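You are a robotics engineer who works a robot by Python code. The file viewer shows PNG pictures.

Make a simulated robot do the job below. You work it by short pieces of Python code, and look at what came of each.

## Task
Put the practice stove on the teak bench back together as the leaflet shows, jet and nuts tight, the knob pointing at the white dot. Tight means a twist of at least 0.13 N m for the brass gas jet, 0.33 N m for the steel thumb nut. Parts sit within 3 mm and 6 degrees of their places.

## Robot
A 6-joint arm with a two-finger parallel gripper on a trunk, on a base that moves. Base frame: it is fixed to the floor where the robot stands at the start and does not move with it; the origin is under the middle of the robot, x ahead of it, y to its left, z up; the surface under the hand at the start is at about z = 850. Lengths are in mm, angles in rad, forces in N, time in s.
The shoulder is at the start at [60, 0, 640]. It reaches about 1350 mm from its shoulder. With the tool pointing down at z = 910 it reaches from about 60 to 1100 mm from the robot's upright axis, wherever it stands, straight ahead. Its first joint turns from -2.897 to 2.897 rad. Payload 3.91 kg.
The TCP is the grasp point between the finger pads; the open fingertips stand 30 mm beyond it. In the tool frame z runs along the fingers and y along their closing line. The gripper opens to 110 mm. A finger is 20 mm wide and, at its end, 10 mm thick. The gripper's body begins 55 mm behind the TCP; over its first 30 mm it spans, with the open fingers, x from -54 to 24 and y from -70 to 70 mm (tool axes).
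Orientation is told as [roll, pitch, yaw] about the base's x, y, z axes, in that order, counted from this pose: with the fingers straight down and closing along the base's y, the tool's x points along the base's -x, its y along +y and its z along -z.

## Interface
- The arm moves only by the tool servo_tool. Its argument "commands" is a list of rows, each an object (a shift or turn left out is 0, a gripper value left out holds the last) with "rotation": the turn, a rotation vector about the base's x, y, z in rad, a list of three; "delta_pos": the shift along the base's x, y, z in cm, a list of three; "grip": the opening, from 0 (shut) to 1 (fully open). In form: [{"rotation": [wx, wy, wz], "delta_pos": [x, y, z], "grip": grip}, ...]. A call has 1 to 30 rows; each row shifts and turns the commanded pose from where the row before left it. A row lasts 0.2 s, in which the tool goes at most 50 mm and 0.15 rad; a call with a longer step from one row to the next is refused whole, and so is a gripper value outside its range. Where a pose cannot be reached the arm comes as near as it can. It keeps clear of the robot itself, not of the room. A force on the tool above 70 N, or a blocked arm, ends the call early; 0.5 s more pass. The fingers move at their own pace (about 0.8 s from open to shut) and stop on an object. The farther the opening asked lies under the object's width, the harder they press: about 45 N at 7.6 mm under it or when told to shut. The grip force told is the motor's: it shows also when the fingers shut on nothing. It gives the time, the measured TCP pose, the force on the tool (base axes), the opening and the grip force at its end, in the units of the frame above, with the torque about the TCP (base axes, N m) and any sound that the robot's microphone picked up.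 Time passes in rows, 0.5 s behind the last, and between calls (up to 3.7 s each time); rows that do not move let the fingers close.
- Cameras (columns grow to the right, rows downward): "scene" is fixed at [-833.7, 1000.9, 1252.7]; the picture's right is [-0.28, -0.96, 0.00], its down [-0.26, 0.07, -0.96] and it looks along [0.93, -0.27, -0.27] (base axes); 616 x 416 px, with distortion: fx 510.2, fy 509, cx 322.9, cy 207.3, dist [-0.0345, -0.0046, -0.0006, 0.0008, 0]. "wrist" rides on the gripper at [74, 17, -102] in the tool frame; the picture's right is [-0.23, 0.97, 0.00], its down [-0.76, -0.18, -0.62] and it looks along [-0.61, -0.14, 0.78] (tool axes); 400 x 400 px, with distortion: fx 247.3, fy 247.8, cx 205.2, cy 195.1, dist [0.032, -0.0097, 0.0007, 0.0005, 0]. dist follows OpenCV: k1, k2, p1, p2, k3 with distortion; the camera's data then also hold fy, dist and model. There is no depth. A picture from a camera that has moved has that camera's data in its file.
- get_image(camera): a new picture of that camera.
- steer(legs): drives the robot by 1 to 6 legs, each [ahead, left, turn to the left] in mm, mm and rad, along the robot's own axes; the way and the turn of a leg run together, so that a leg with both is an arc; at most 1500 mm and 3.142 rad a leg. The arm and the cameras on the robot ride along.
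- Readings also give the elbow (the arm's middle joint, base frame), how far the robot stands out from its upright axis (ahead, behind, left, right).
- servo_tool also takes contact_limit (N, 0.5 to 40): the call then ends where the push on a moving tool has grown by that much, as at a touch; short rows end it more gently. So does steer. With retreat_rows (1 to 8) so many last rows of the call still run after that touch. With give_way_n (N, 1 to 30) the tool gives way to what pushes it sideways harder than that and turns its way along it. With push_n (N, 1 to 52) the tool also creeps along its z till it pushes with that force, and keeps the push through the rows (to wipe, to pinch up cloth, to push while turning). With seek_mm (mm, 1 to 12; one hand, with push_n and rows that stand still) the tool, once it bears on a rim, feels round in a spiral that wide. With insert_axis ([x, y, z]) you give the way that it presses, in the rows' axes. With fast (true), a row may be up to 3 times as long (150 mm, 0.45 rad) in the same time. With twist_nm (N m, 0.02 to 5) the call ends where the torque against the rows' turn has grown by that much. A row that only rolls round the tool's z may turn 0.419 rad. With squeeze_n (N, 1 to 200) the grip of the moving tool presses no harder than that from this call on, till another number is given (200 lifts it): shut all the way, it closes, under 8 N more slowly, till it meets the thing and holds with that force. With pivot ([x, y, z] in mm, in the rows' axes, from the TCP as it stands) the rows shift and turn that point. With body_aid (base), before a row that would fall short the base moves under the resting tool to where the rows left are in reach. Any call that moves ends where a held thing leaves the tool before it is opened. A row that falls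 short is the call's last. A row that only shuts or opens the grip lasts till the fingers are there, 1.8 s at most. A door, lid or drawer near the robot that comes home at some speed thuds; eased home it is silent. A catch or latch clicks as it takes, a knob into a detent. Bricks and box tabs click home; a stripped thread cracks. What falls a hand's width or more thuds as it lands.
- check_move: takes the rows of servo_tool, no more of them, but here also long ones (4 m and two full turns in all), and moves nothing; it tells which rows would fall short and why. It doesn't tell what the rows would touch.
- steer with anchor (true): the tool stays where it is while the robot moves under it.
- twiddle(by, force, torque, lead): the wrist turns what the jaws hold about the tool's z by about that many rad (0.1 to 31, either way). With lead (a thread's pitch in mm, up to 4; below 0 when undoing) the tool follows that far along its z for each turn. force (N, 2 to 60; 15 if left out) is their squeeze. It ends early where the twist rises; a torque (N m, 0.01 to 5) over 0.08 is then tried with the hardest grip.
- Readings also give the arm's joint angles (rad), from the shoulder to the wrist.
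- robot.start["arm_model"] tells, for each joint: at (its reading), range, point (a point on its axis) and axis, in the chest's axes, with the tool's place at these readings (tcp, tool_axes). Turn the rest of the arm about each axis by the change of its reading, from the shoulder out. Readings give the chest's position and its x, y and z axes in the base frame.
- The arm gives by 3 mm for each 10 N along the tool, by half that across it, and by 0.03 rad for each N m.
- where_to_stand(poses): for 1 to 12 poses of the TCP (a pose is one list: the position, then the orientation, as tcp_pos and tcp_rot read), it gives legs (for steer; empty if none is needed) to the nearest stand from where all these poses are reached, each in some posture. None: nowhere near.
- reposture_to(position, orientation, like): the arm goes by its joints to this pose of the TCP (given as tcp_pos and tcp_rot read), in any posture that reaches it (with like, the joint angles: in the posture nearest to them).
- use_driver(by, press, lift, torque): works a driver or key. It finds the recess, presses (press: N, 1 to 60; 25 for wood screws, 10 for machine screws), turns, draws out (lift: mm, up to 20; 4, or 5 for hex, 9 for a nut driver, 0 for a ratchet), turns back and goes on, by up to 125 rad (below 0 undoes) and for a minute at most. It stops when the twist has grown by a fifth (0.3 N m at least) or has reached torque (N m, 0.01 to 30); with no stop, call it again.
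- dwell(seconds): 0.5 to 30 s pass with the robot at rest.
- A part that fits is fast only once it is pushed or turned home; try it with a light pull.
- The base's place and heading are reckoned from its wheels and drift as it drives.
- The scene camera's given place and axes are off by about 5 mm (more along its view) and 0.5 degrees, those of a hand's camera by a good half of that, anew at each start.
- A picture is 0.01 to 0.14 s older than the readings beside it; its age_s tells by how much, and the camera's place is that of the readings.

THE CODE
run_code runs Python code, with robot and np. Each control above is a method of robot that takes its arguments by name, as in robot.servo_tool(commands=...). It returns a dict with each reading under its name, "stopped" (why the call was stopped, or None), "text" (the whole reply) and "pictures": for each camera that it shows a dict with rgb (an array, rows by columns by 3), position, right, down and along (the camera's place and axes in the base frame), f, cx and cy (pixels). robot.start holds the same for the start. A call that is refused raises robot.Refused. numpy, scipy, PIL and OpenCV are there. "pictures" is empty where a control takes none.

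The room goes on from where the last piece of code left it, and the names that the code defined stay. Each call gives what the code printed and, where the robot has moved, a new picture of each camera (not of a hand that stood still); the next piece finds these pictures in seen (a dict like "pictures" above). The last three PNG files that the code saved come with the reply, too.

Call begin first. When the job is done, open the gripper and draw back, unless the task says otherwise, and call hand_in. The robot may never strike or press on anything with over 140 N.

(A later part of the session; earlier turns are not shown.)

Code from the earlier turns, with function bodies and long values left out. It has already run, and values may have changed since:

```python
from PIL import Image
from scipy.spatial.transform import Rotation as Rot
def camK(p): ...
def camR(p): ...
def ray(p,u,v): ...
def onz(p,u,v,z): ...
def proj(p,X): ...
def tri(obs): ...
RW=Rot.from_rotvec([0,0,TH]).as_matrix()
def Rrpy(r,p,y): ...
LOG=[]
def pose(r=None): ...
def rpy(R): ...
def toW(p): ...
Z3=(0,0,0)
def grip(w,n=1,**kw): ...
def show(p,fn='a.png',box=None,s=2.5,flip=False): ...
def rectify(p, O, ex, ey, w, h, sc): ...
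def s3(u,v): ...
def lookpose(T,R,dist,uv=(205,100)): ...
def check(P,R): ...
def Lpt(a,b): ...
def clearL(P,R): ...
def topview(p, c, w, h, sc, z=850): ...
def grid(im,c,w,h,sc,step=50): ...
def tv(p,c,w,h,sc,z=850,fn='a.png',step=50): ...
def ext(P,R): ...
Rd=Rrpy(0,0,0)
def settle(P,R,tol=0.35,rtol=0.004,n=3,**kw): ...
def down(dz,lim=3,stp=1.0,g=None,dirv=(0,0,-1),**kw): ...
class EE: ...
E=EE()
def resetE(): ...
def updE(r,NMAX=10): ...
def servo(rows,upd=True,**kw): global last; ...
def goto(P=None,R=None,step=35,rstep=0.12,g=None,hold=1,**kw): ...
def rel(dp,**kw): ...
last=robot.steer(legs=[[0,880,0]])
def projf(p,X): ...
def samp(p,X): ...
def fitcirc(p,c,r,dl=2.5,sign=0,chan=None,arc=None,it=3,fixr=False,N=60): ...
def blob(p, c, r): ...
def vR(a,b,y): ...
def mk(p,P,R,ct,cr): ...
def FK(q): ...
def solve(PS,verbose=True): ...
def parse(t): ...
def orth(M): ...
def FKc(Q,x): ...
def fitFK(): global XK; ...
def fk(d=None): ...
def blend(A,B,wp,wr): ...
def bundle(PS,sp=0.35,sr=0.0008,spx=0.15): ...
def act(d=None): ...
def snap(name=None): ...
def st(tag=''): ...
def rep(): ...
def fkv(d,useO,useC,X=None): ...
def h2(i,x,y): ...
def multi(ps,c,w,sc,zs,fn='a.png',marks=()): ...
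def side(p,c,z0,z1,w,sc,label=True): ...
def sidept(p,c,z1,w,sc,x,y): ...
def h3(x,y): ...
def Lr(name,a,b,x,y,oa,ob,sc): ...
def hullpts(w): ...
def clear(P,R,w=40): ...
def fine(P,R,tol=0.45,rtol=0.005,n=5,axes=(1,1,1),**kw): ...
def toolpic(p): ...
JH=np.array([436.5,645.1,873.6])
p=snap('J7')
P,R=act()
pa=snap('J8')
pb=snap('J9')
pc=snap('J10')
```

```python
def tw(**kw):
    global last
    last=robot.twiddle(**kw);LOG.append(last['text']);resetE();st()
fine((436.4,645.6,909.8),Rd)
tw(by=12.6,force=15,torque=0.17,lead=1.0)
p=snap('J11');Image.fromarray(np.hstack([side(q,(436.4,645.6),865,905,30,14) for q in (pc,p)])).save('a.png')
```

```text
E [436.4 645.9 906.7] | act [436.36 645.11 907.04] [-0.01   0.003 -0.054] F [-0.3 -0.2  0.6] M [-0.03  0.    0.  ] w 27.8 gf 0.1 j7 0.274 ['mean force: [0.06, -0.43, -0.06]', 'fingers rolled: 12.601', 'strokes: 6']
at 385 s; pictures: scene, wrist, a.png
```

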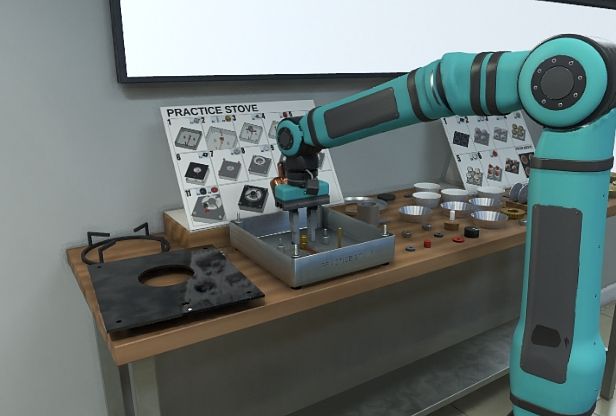

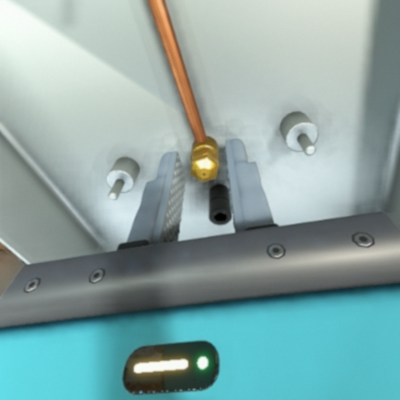

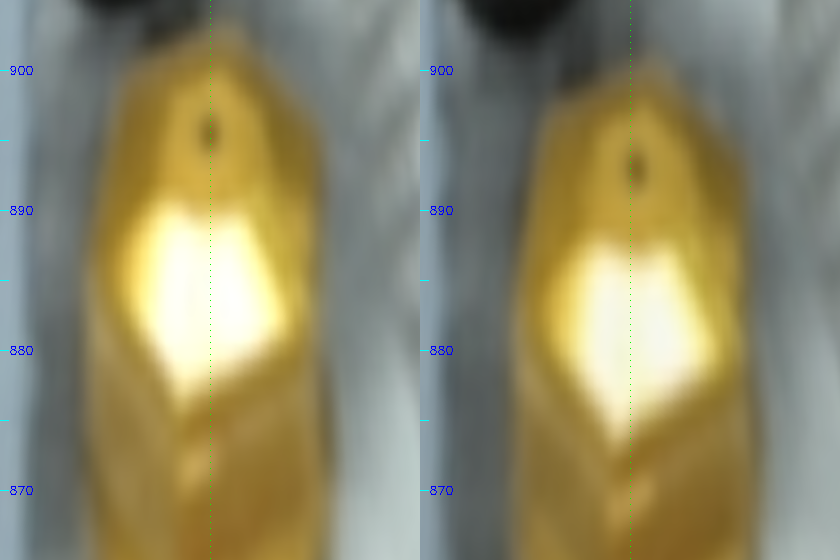

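```python
fine((436.4,645.6,907.6),Rd)
tw(by=22,force=15,torque=0.17,lead=1.0);print(last['text'])
p=snap('J12');Image.fromarray(np.hstack([side(q,(436.4,645.6),865,905,30,14) for q in (pc,p)])).save('a.png')
```

```text
E [436.6 645.3 905.4] | act [435.88 644.46 905.97] [-0.003  0.006 -1.277] F [-0.5 -0.6  0.5] M [ 0.02 -0.02  0.  ] w 27.9 gf 0.0 j7 1.485 ['mean force: [0.02, 0.19, 0.11]', 'fingers rolled: 4.346', 'strokes: 4', 'stopped: the twist at the wrist rose to the torque asked for']
clock: 413.4
tcp_pos: [208.4, 750.7, 905.4]
tcp_rot: [-0.003, 0.005, -0.955]
force: [-0.3, -0.7, 0.5]
mean force: [0.02, 0.19, 0.11]
moment: [0.02, -0.01, 0.0]
width: 27.9
gripper_force: 0.0
joint angles: [-0.173, -0.056, 0.0, 1.934, 0.005, 1.265, 1.485]
elbow: [-251.7, 477.4, 1232.7]
robot x, y, heading: [-322.4, 451.6, 0.362]
stands out: [663.0, 305.0, 305.0, 305.0]
chest position: [-263.9, 469.0, 639.5]
chest axes: [[0.9354, 0.3537, -0.0027], [-0.3537, 0.9354, -0.0003], [0.0024, 0.0012, 1.0]]
fingers rolled: 4.346
strokes: 4
stopped: the twist at the wrist rose to the torque asked for
at 413 s; pictures: scene, wrist, a.png
```

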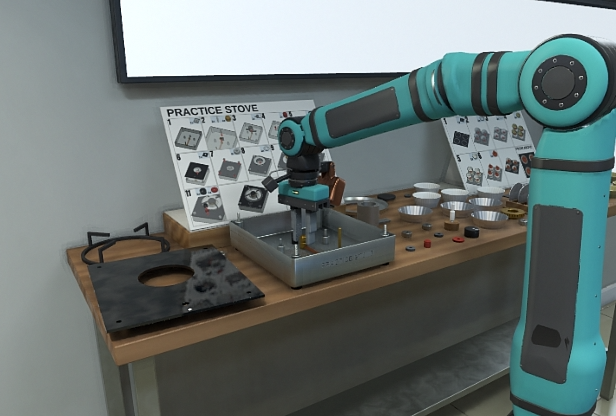

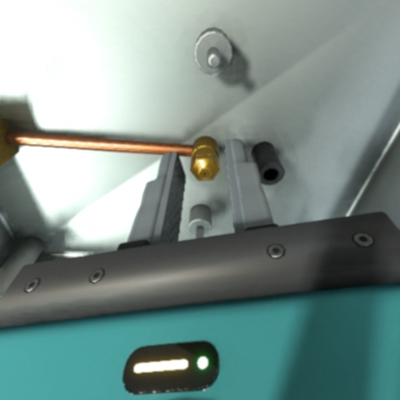

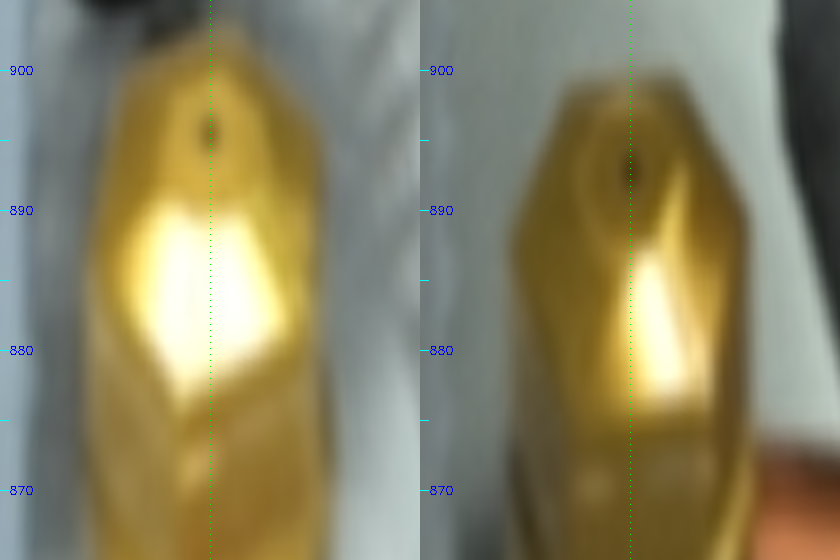

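```python
rel((0,0,45),step=15)
R=vR(-0.75,0,-1.57+0.22);goto((436,675,945),R,g=60,hold=2);print(clear(E.P,E.R))
p=snap('J13');Image.fromarray(side(p,(436.4,645.6),855,905,40,18)).save('a.png');print(p['position'])
```

```text
{'leaf': 90.2, 'wall': 242.4, 'bodyz': 951.7}
[436.399 802.344 967.985]
at 417 s; pictures: scene, wrist, a.png
```

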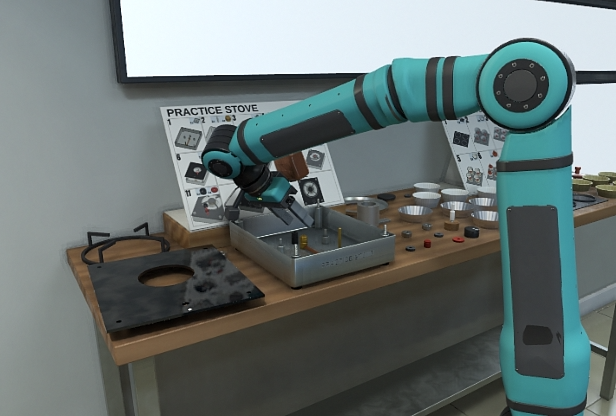

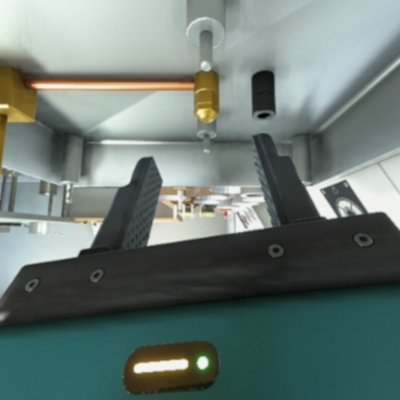

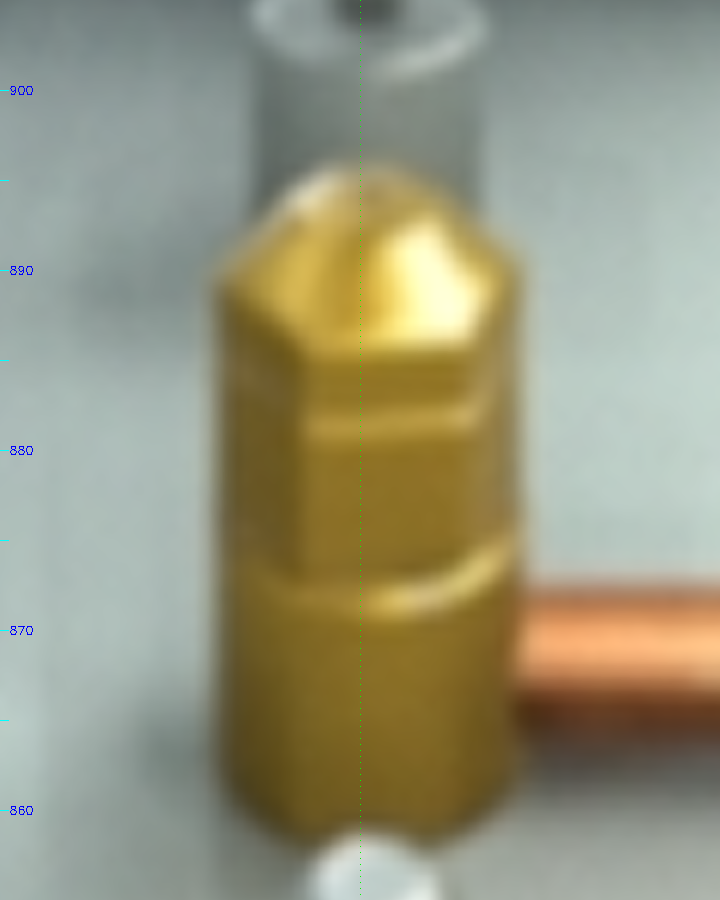

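```python
def meanM(n=6):
    global last
    M=[];F=[]
    for i in range(n):
        last=robot.dwell(seconds=0.5);M.append(RW.T@np.array(last['moment']));F.append(RW.T@np.array(last['mean force']))
    return np.mean(F,0).round(1),np.mean(M,0).round(3)
Rk=Rrpy(0,0,-0.5)
goto((436.4,645.5,960),Rk,g=28);goto((436.4,645.5,920),Rk);fine((436.4,645.5,920),Rk);down(12.5,lim=3);fine((436.3,645.5,907.5),Rk);st()
pa=snap('J14')
grip(0,squeeze_n=45);st();print(meanM())
for k in range(10):
    servo([(Z3,(0,0,-0.008),None),(Z3,Z3,None)],upd=False);F,M=meanM(4);print(k,rpy(act()[1]).round(3),F,M)
    if M[2]>0.16: break
```

```text
E [437.2 645.7 907.7] | act [436.11 645.44 907.45] [ 0.     0.003 -0.496] F [-0.2 -0.2 -1.6] M [ 0.   -0.02  0.03] w 28.5 gf 0.1 j7 0.709 []
 E [437.2 645.7 907.7] | act [435.98 645.06 907.49] [-0.002  0.003 -0.497] F [-0.1 -2.2  0.7] M [-0.02  0.02  0.02] w 16.1 gf 44.7 j7 0.71 ['mean force: [0.44, -0.89, 0.09]']
(array([ 0.2, -2.5,  0.3]), array([-0.057, -0.004,  0.003]))
0 [-0.003  0.002 -0.506] [-0.3 -3.5  0.4] [-0.006 -0.017  0.062]
1 [ 0.002  0.004 -0.512] [-3.2 -1.6  0. ] [-0.103  0.087  0.148]
2 [-0.003  0.002 -0.522] [-3.6 -1.6  0.3] [-0.035  0.051  0.122]
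3 [ 0.003  0.003 -0.53 ] [-1.7  2.1  0. ] [-0.079  0.071  0.102]
4 [ 0.003 -0.003 -0.539] [-2.   2.2  0. ] [0.036 0.043 0.088]
5 [-0.001 -0.    -0.545] [-4.4 -0.5 -0. ] [-0.029  0.094  0.137]
6 [-0.005  0.002 -0.552] [-4.4 -0.3 -0.1] [-0.038  0.113  0.115]
7 [-0.002  0.001 -0.56 ] [-0.3 -2.6  0.5] [-0.149  0.045  0.12 ]
8 [-0.005  0.004 -0.566] [-4.  -1.5  0.3] [-0.041  0.067  0.145]
9 [-0.003  0.006 -0.572] [-3.7 -1.1  0.4] [-0.14   0.116  0.1  ]
at 458 s; pictures: scene, wrist
```

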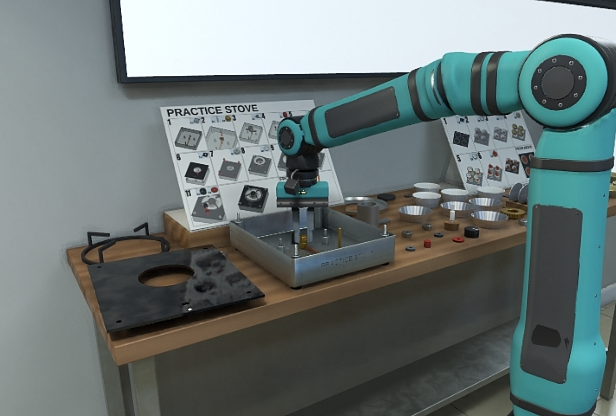

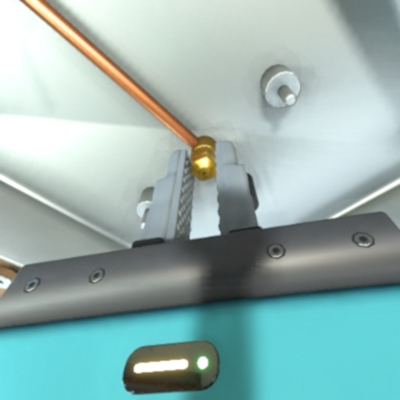

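```python
pb=snap('J15')
servo([(Z3,(0,0,-0.02),None)]*15,twist_nm=0.09);st();print(meanM(4))
pc=snap('J16')
multi([pa,pb,pc],(436.4,645.5),26,16,[888.5],'a.png',(8.6,))
```

```text
E [437.2 645.7 907.7] | act [436.16 644.9  908.1 ] [ 0.    -0.002 -0.584] F [ 0.7 -0.3  0.1] M [ 0.02 -0.09 -0.12] w 16.4 gf 44.8 j7 0.798 ['stopped in row 2: the torque grew by the amount asked; the commanded pose is now the measured one']
(array([ 2.4, -0.8,  0.7]), array([ 0.087, -0.116, -0.105]))
at 461 s; pictures: scene, wrist, a.png
```

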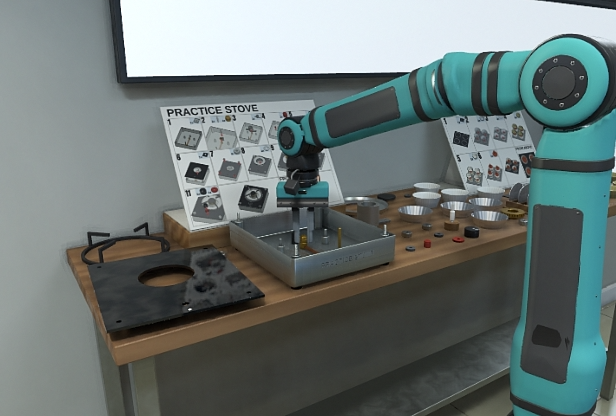

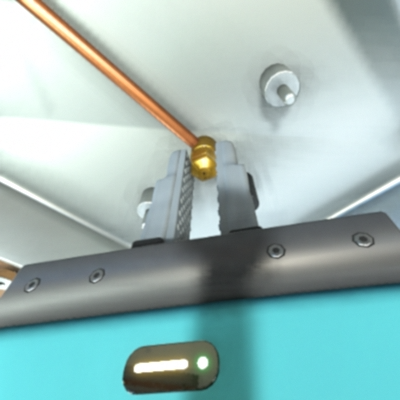

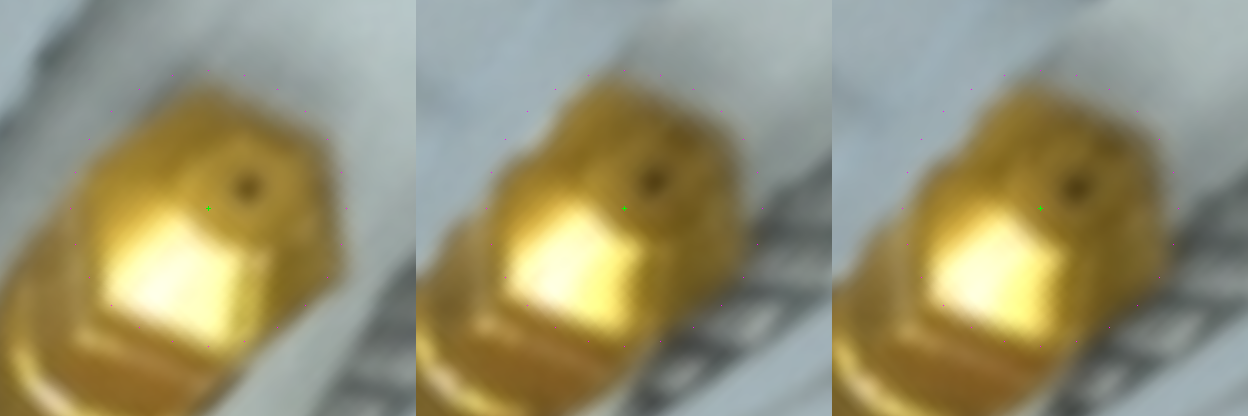

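```python
grip(28);goto(None,Rk);fine((436.3,645.5,907.5),Rk);pb=snap('J17')
tw(by=1.5,force=30,torque=0.21,lead=1.0)
goto(None,Rk,rstep=0.14);fine((436.3,645.5,907.5),Rk);pc=snap('J18')
multi([pa,pb,pc],(436.4,645.5),26,16,[888.5],'a.png',(8.6,))
```

```text
E [436.1 644.7 908. ] | act [435.57 644.58 907.58] [-0.001  0.004 -1.381] F [ 0.2  0.8 -0.2] M [0.03 0.01 0.  ] w 26.9 gf 0.2 j7 1.592 ['mean force: [0.37, 0.12, 0.12]', 'fingers rolled: 0.873', 'strokes: 2', 'stopped: the twist at the wrist rose to the torque asked for']
at 480 s; pictures: scene, wrist, a.png
```

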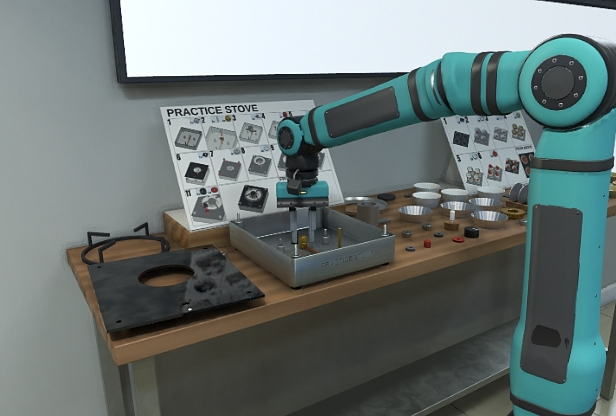

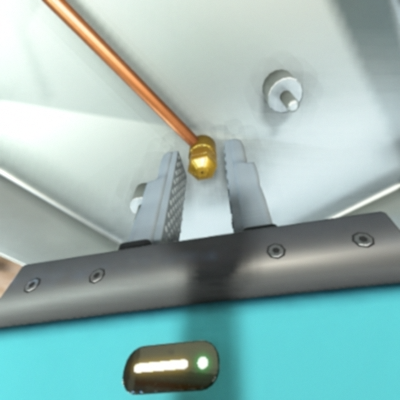

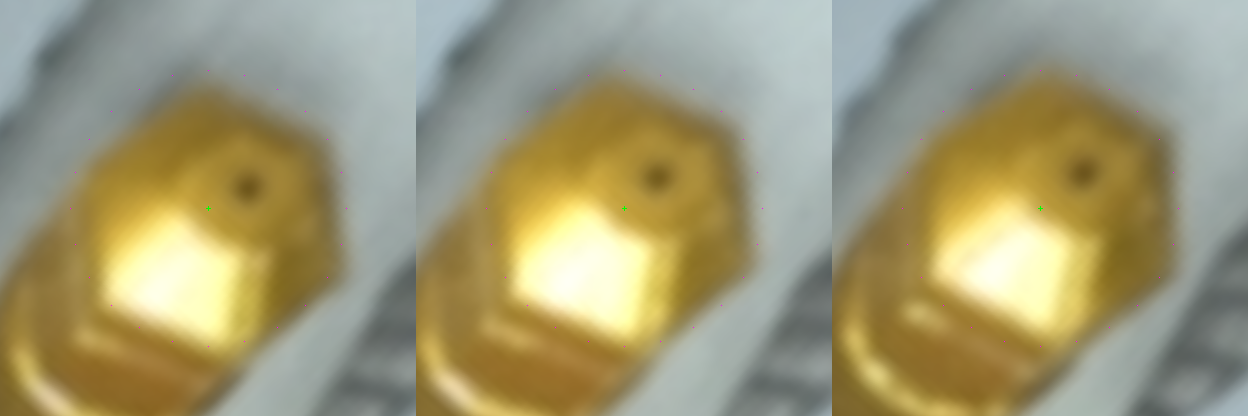

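```python
rel((0,0,40),step=15);rel((0,0,60))
IG=np.array([375.2,240.4])
goto((IG[0],IG[1],1000),Rd,g=30);goto((IG[0],IG[1],955),Rd);print(fine((IG[0],IG[1],955),Rd))
goto((IG[0],IG[1],908),Rd,step=5,contact_limit=3);print(fine((IG[0],IG[1],908),Rd));st()
p=snap('I3');show(p,'a0.png',box=(150,110,260,240),s=7);multi([p],IG,30,14,[895.2,915.7],'a1.png',(4,6))
```

```text
[ 0.58 -0.63  1.03]
[-0.11 -0.01 -0.05]
 E [375.5 240.3 907.6] | act [375.09 240.39 907.95] [ 0.003  0.001 -0.002] F [0.1 0.1 0. ] M [ 0.03  0.01 -0.02] w 29.7 gf 0.0 j7 -0.545 []
at 492 s; pictures: scene, wrist, a0.png, a1.png
```

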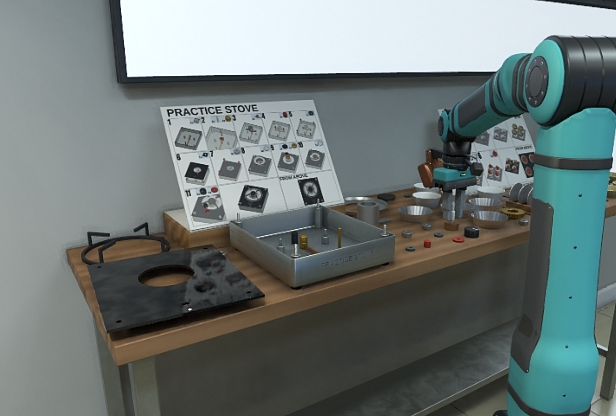

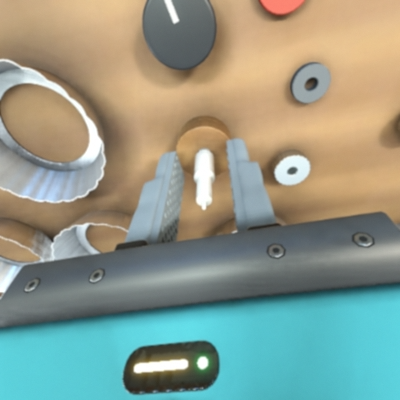

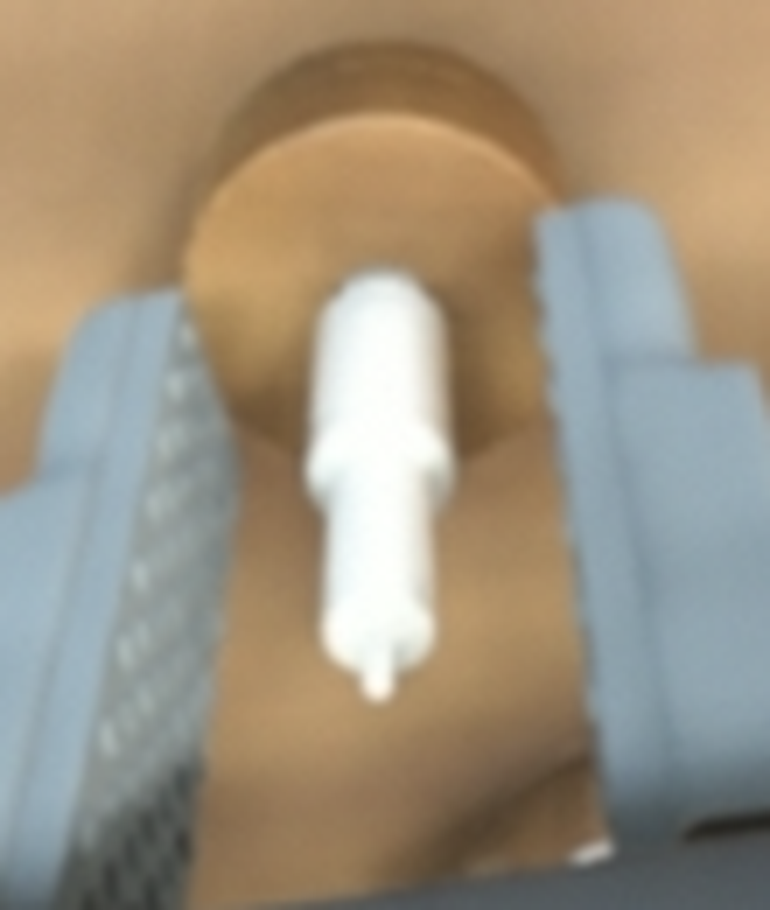

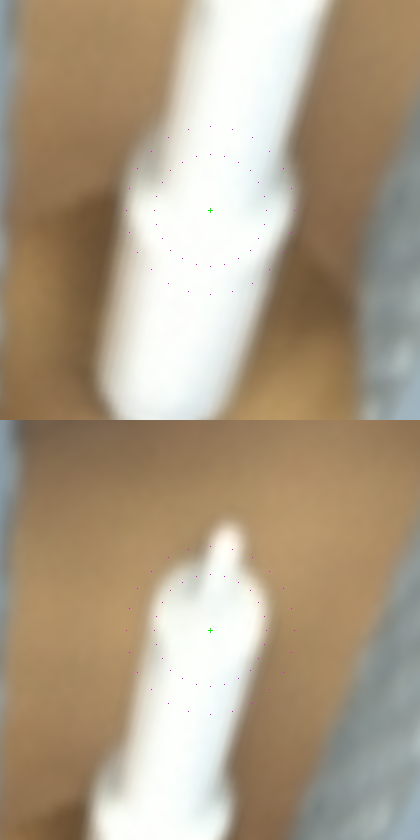

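```python
rel((0.4,0,0));grip(0,squeeze_n=22);st();zg=act()[0][2]
rel((0,0,12),step=2);st();rel((0,0,20),step=4);st()
p=snap('I4');show(p,'a0.png',box=(150,80,260,240),s=6)
Image.fromarray(side(toolpic(p),(0,0),-70,20,30,10)).save('a1.png')
```

```text
E [375.9 240.4 907.6] | act [375.26 239.98 907.83] [ 0.001  0.    -0.002] F [0.  0.3 1. ] M [ 0.01  0.01 -0.01] w 10.5 gf 18.8 j7 -0.545 ['mean force: [0.01, -0.07, 0.37]']
 E [375.8 240.4 919.6] | act [375.28 240.07 919.45] [ 0.001  0.    -0.003] F [-0.  -0.7 -0.1] M [-0.02  0.01 -0.02] w 10.5 gf 18.6 j7 -0.543 []
 E [375.8 240.4 939.7] | act [375.69 240.07 940.11] [ 0.001 -0.001 -0.003] F [-0.2  0.2  0.1] M [-0.01  0.    0.03] w 10.5 gf 19.0 j7 -0.543 []
at 497 s; pictures: scene, wrist, a0.png, a1.png
```

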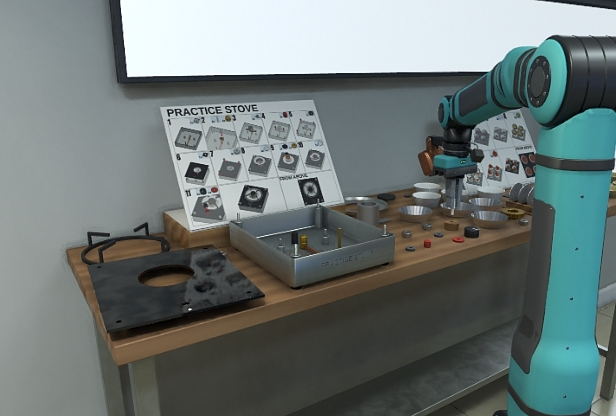

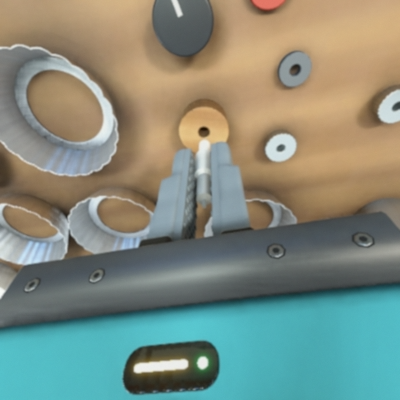

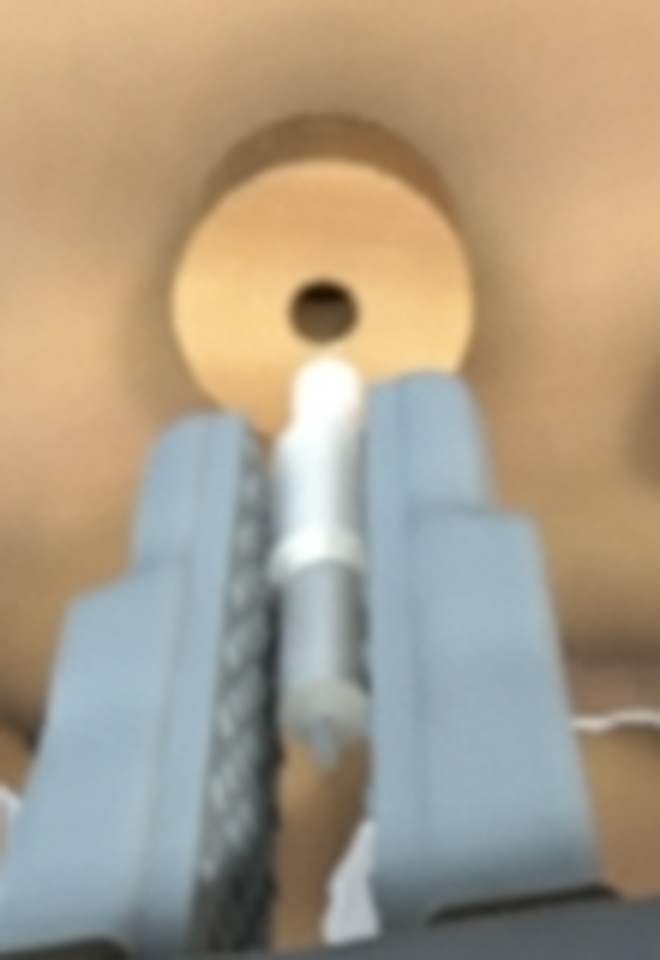

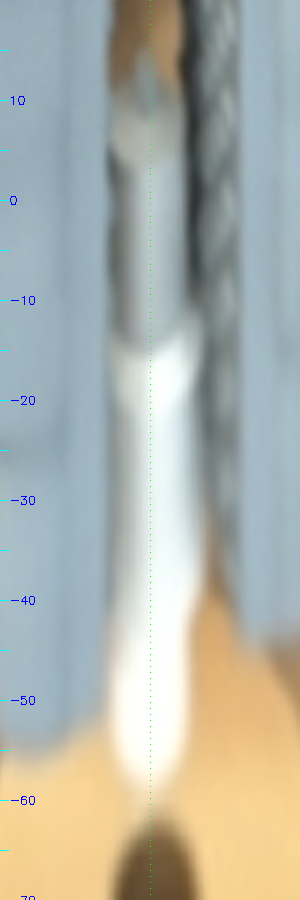

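```python
goto((375,240,1020),Rd);goto((475,645.3,1020),Rd);goto((475,645.3,962),Rd);print(fine((475,645.3,962),Rd));st()
p=snap('I5');f=fitcirc(p,(475,645.2,888.7),3.7,dl=1.8,sign=1);print(f['c'],f['r'],f['inl'])
show(p,'a0.png',box=(150,80,260,240),s=6);multi([p],(475,645.3),30,14,[888.7],'a1.png',(3.7,7.8))
```

```text
[-0.    0.84  0.53]
 E [476.  646.  962.6] | act [475.   646.14 962.53] [ 0.001  0.001 -0.003] F [ 0.3  0.1 -0.4] M [0.   0.01 0.04] w 10.5 gf 19.4 j7 0.204 []
[475.122 645.776 888.7  ] 3.9787734355496847 1.0
at 506 s; pictures: scene, wrist, a0.png, a1.png
```

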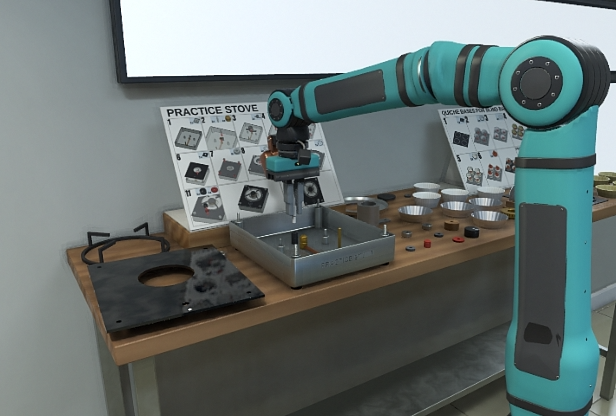

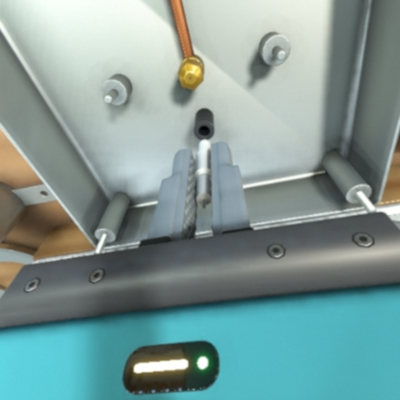

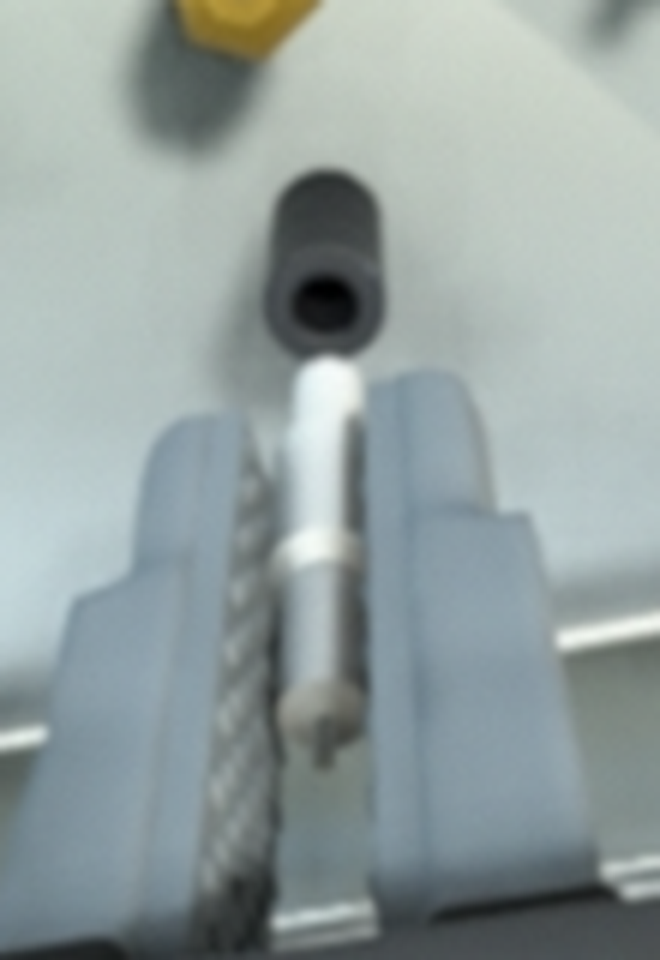

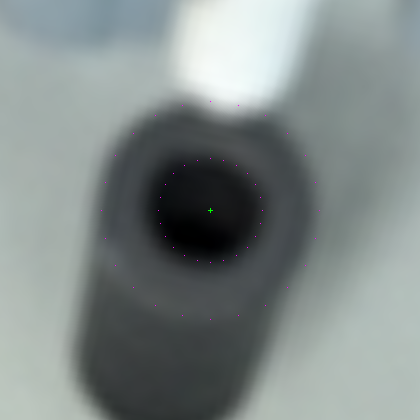

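```python
goto((E.P[0],E.P[1]-0.4,948),None);print(fine((475.1,645.6,947),Rd))
down(24,lim=3,stp=0.8);st()
p=snap('I6');show(p,'a0.png',box=(150,80,260,240),s=6)
```

```text
[ 0.54 -0.31 -0.23]
 E [476.5 645.9 939.2] | act [474.99 645.52 938.77] [-0.001  0.007 -0.004] F [-0.4 -0.6  0.4] M [0.01 0.01 0.02] w 10.5 gf 19.3 j7 0.204 ["stopped in row 12: the force on the tool changed by as much as was asked; the commanded pose now lies on the row's line, as far along as the tool got"]
at 512 s; pictures: scene, wrist, a0.png
```

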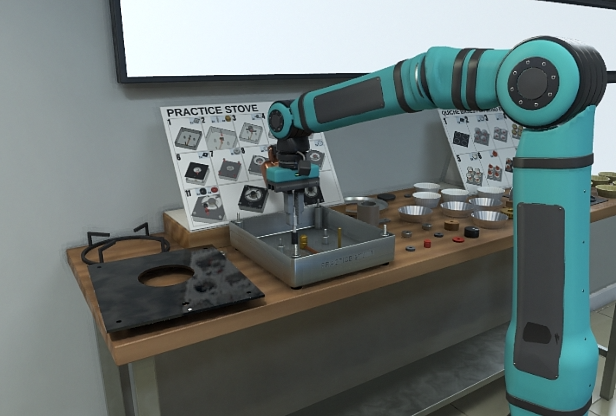

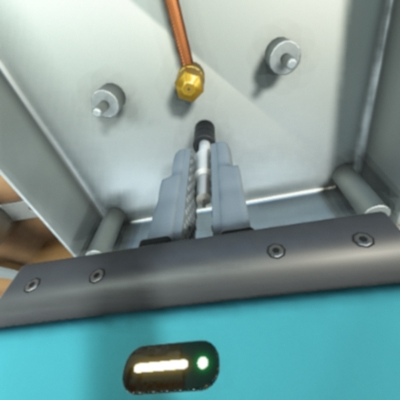

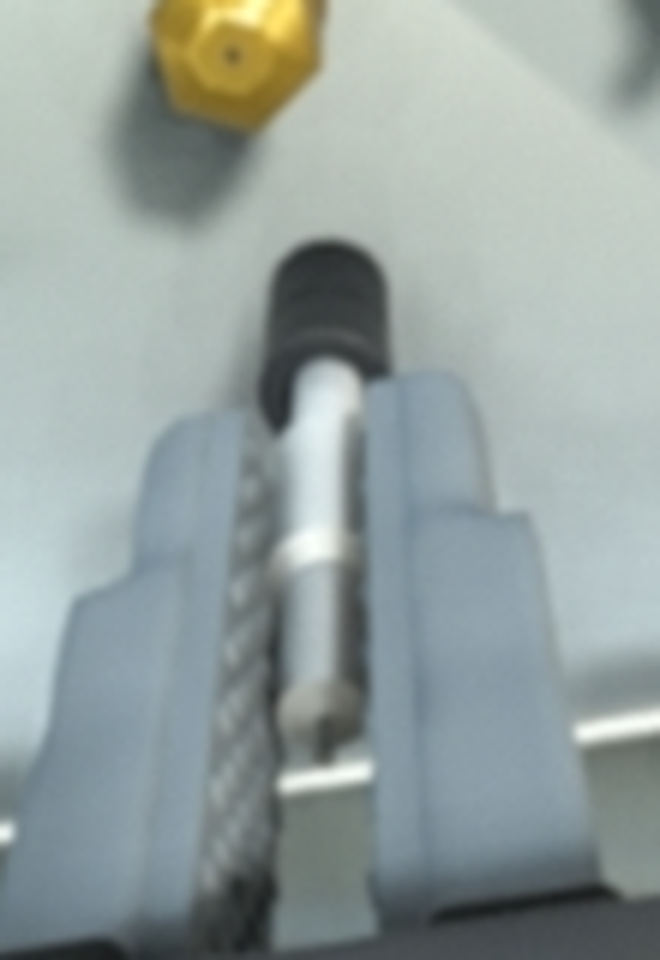

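```python
servo([(Z3,Z3,None)]*5,push_n=8,seek_mm=2);st()
p=snap('I7');show(p,'a0.png',box=(150,80,260,240),s=6)
```

```text
E [474.8 646.2 930.5] | act [474.46 645.18 930.15] [-0.001  0.006 -0.005] F [-1.4 -0.8  2.6] M [-0.06 -0.01 -0.04] w 10.5 gf 18.8 j7 0.204 ['mean force: [-1.31, -1.4, 3.31]', 'the tool went since the first touch: [-0.3, -0.3, 0.4]', 'heard: snap', 'stopped in row 5: it sank and bears again, or is held from two sides; the commanded pose is now the measured one']
at 515 s; pictures: scene, wrist, a0.png
```

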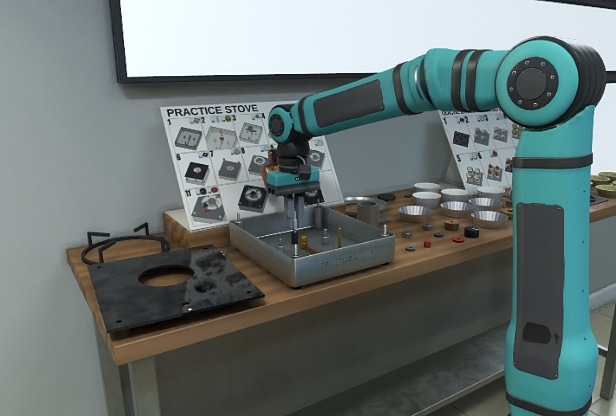

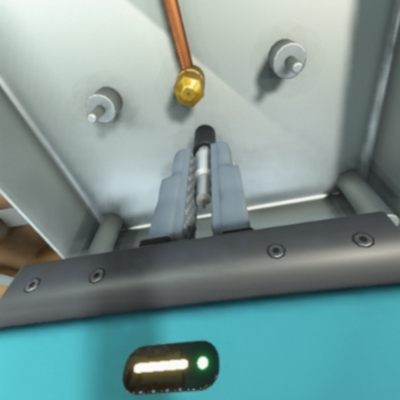

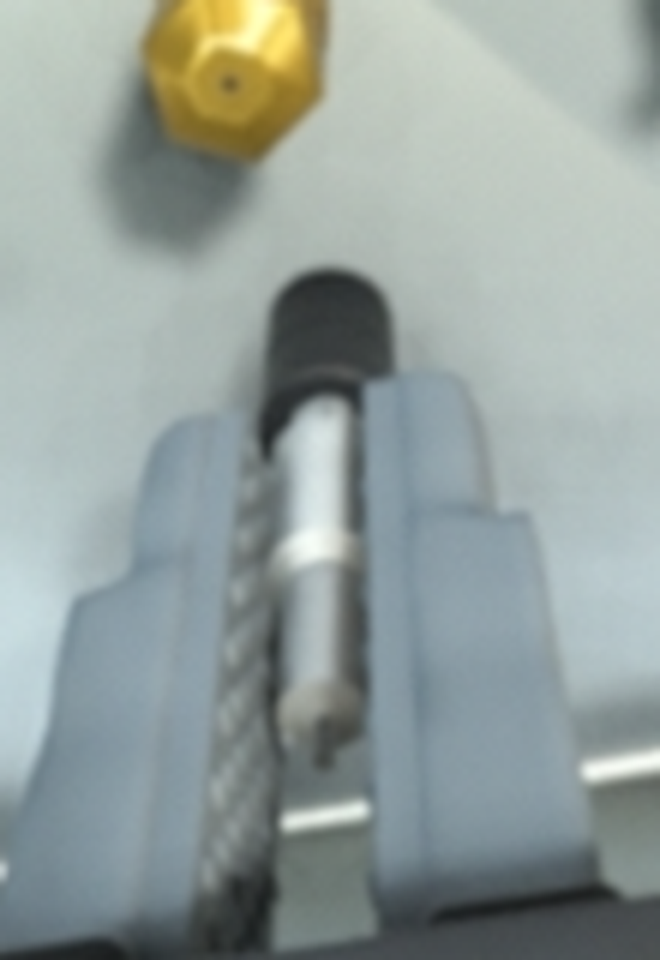

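```python
servo([(Z3,Z3,None)]*10,push_n=12);st()
print(meanM(2))
for k in range(6):
    servo([((0,0,0.7),Z3,None),(Z3,Z3,None),(Z3,Z3,None)],upd=False);st()
    if last['mean force'][2]<-3: break
p=snap('I8');show(p,'a0.png',box=(150,80,260,240),s=6)
```

```text
E [475.  646.1 930.5] | act [475.15 645.28 930.1 ] [ 0.     0.005 -0.004] F [-5.6 -0.3 10.6] M [-0.05  0.06  0.02] w 10.5 gf 18.9 j7 0.204 ['mean force: [-3.19, -1.16, 10.74]']
(array([-4.6, -0.8, 11.1]), array([0.003, 0.089, 0.025]))
 E [475.  646.1 931.2] | act [474.83 644.8  930.14] [ 0.001  0.004 -0.006] F [-2.8  0.4  8.2] M [ 0.03 -0.01 -0.02] w 10.5 gf 18.9 j7 0.204 ['mean force: [-2.57, 0.34, 8.4]']
 E [475.  646.1 931.9] | act [474.82 644.76 930.14] [ 0.001  0.004 -0.005] F [-2.7  1.9  8.1] M [ 0.03 -0.   -0.01] w 10.5 gf 18.4 j7 0.202 ['mean force: [-2.47, 0.74, 8.43]']
 E [475.  646.1 932.6] | act [474.82 644.76 930.14] [ 0.001  0.004 -0.005] F [-2.3  1.3  5. ] M [ 0.05  0.   -0.06] w 10.5 gf 19.6 j7 0.202 ['mean force: [-3.05, 0.6, 6.3]']
 E [475.  646.1 933.3] | act [474.82 644.76 930.14] [ 0.001  0.004 -0.005] F [-2.1  0.9  6.3] M [ 0.03 -0.03 -0.02] w 10.5 gf 18.8 j7 0.202 ['mean force: [-3.13, 0.13, 6.59]']
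 E [475.  646.1 934. ] | act [474.62 645.19 930.76] [ 0.     0.001 -0.006] F [ 1.1 -0.5  3.1] M [ 0.01 -0.12  0.01] w 10.5 gf 19.7 j7 0.206 ['mean force: [-0.01, -0.72, 3.16]']
 E [475.  646.1 934.7] | act [474.31 644.94 930.19] [-0.001  0.001 -0.006] F [ 1.6 -0.2  0.7] M [-0.03 -0.12 -0.04] w 10.5 gf 19.1 j7 0.206 ['mean force: [0.96, -0.25, 0.99]']
at 522 s; pictures: scene, wrist, a0.png
```

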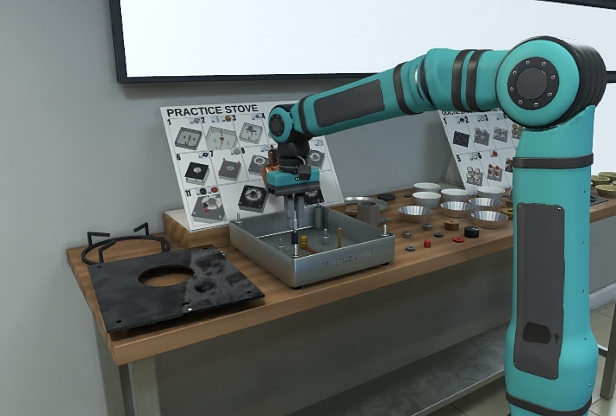

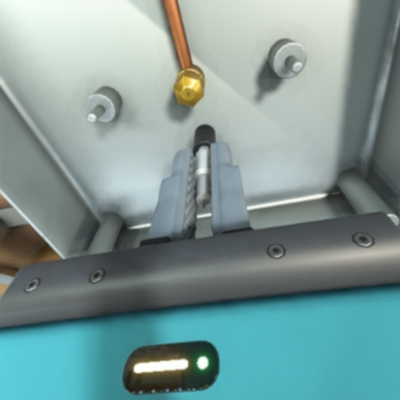

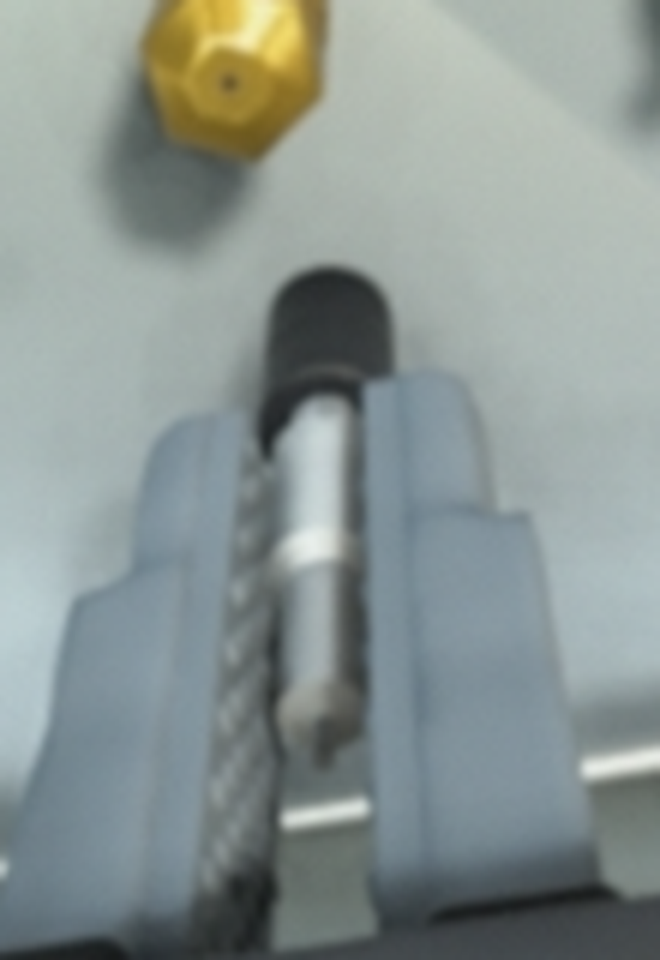

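```python
for k in range(5):
    servo([((0,0,0.7),Z3,None),(Z3,Z3,None),(Z3,Z3,None)],upd=False);st()
    if last['mean force'][2]<-2.5: break
servo([((0,0,-1.0),Z3,None),(Z3,Z3,None),(Z3,Z3,None)],upd=False);st()
grip(30);resetE();rel((0,0,50),step=12);st()
R=vR(-0.75,0,-1.57+0.22);goto((465,690,985),R,g=60,hold=2);goto((470,680,960),R,hold=2);print(clear(E.P,E.R))
p=snap('I9');Image.fromarray(side(p,(475,645.4),855,955,50,10)).save('a.png')
```

```text
E [475.  646.1 935.4] | act [474.31 644.94 930.19] [-0.001  0.001 -0.006] F [ 1.8 -1.5 -2.5] M [-0.01 -0.15 -0.01] w 10.5 gf 18.5 j7 0.206 ['mean force: [1.57, 0.65, -1.81]']
 E [475.  646.1 936.1] | act [474.31 644.94 930.19] [-0.001  0.001 -0.006] F [ 1.9 -0.5 -2.7] M [ 0.01 -0.14 -0.04] w 10.5 gf 19.5 j7 0.206 ['mean force: [1.93, 0.35, -2.65]']
 E [475.  646.1 935.1] | act [474.86 645.26 930.71] [-0.001  0.003 -0.006] F [-2.9 -0.8 -0.2] M [-0.06  0.03  0.  ] w 10.5 gf 19.2 j7 0.206 ['mean force: [-2.22, -1.88, -0.28]']
 E [476.6 646.  979.6] | act [475.1  644.92 979.82] [ 0.     0.006 -0.005] F [-0.5 -0.3  0.9] M [-0.01  0.    0.01] w 29.7 gf 0.0 j7 0.204 []
{'leaf': 67.4, 'wall': 208.0, 'bodyz': 966.1}
at 531 s; pictures: scene, wrist, a.png
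```

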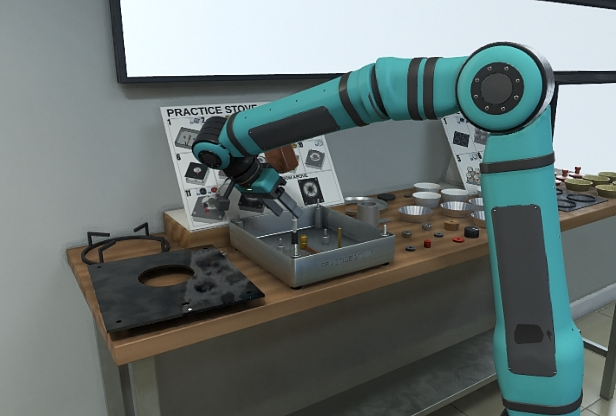

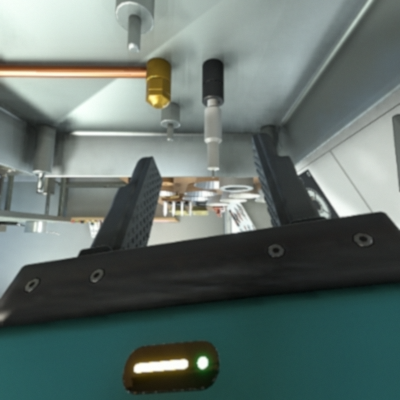

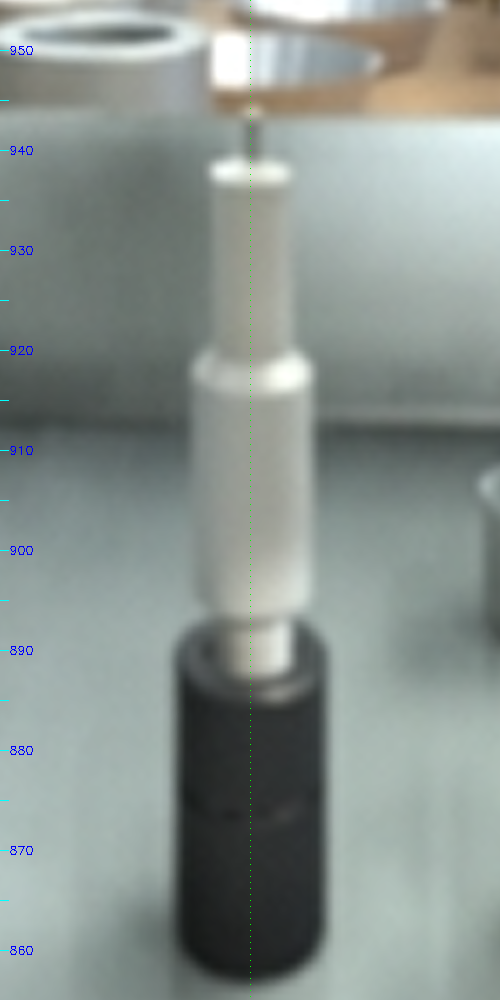

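```python
goto((460,660,1030),Rd,g=110);goto((505,394,1000),Rd,hold=2);print(clear(E.P,E.R,110));B1=snap('B1')
goto((470,394,990),vR(0,-0.35,0),hold=2);B2=snap('B2')
goto((515,400,1000),vR(0,0,-0.9),hold=2);B3=snap('B3');print(clear(E.P,E.R,110))
ims=[grid(topview(p,(517,394),170,110,4,z),(517,394),170,110,4,10) for z in(854,910) for p in (B1,B2,B3)]
Image.fromarray(np.vstack([np.hstack([ims[i],ims[i+3]]) for i in range(3)])).save('a.png')
```

```text
{'leaf': 52.5, 'wall': 145.8, 'bodyz': 1035.6}
{'leaf': 31.6, 'wall': 145.3, 'bodyz': 1035.8}
at 540 s; pictures: scene, wrist, a.png
```

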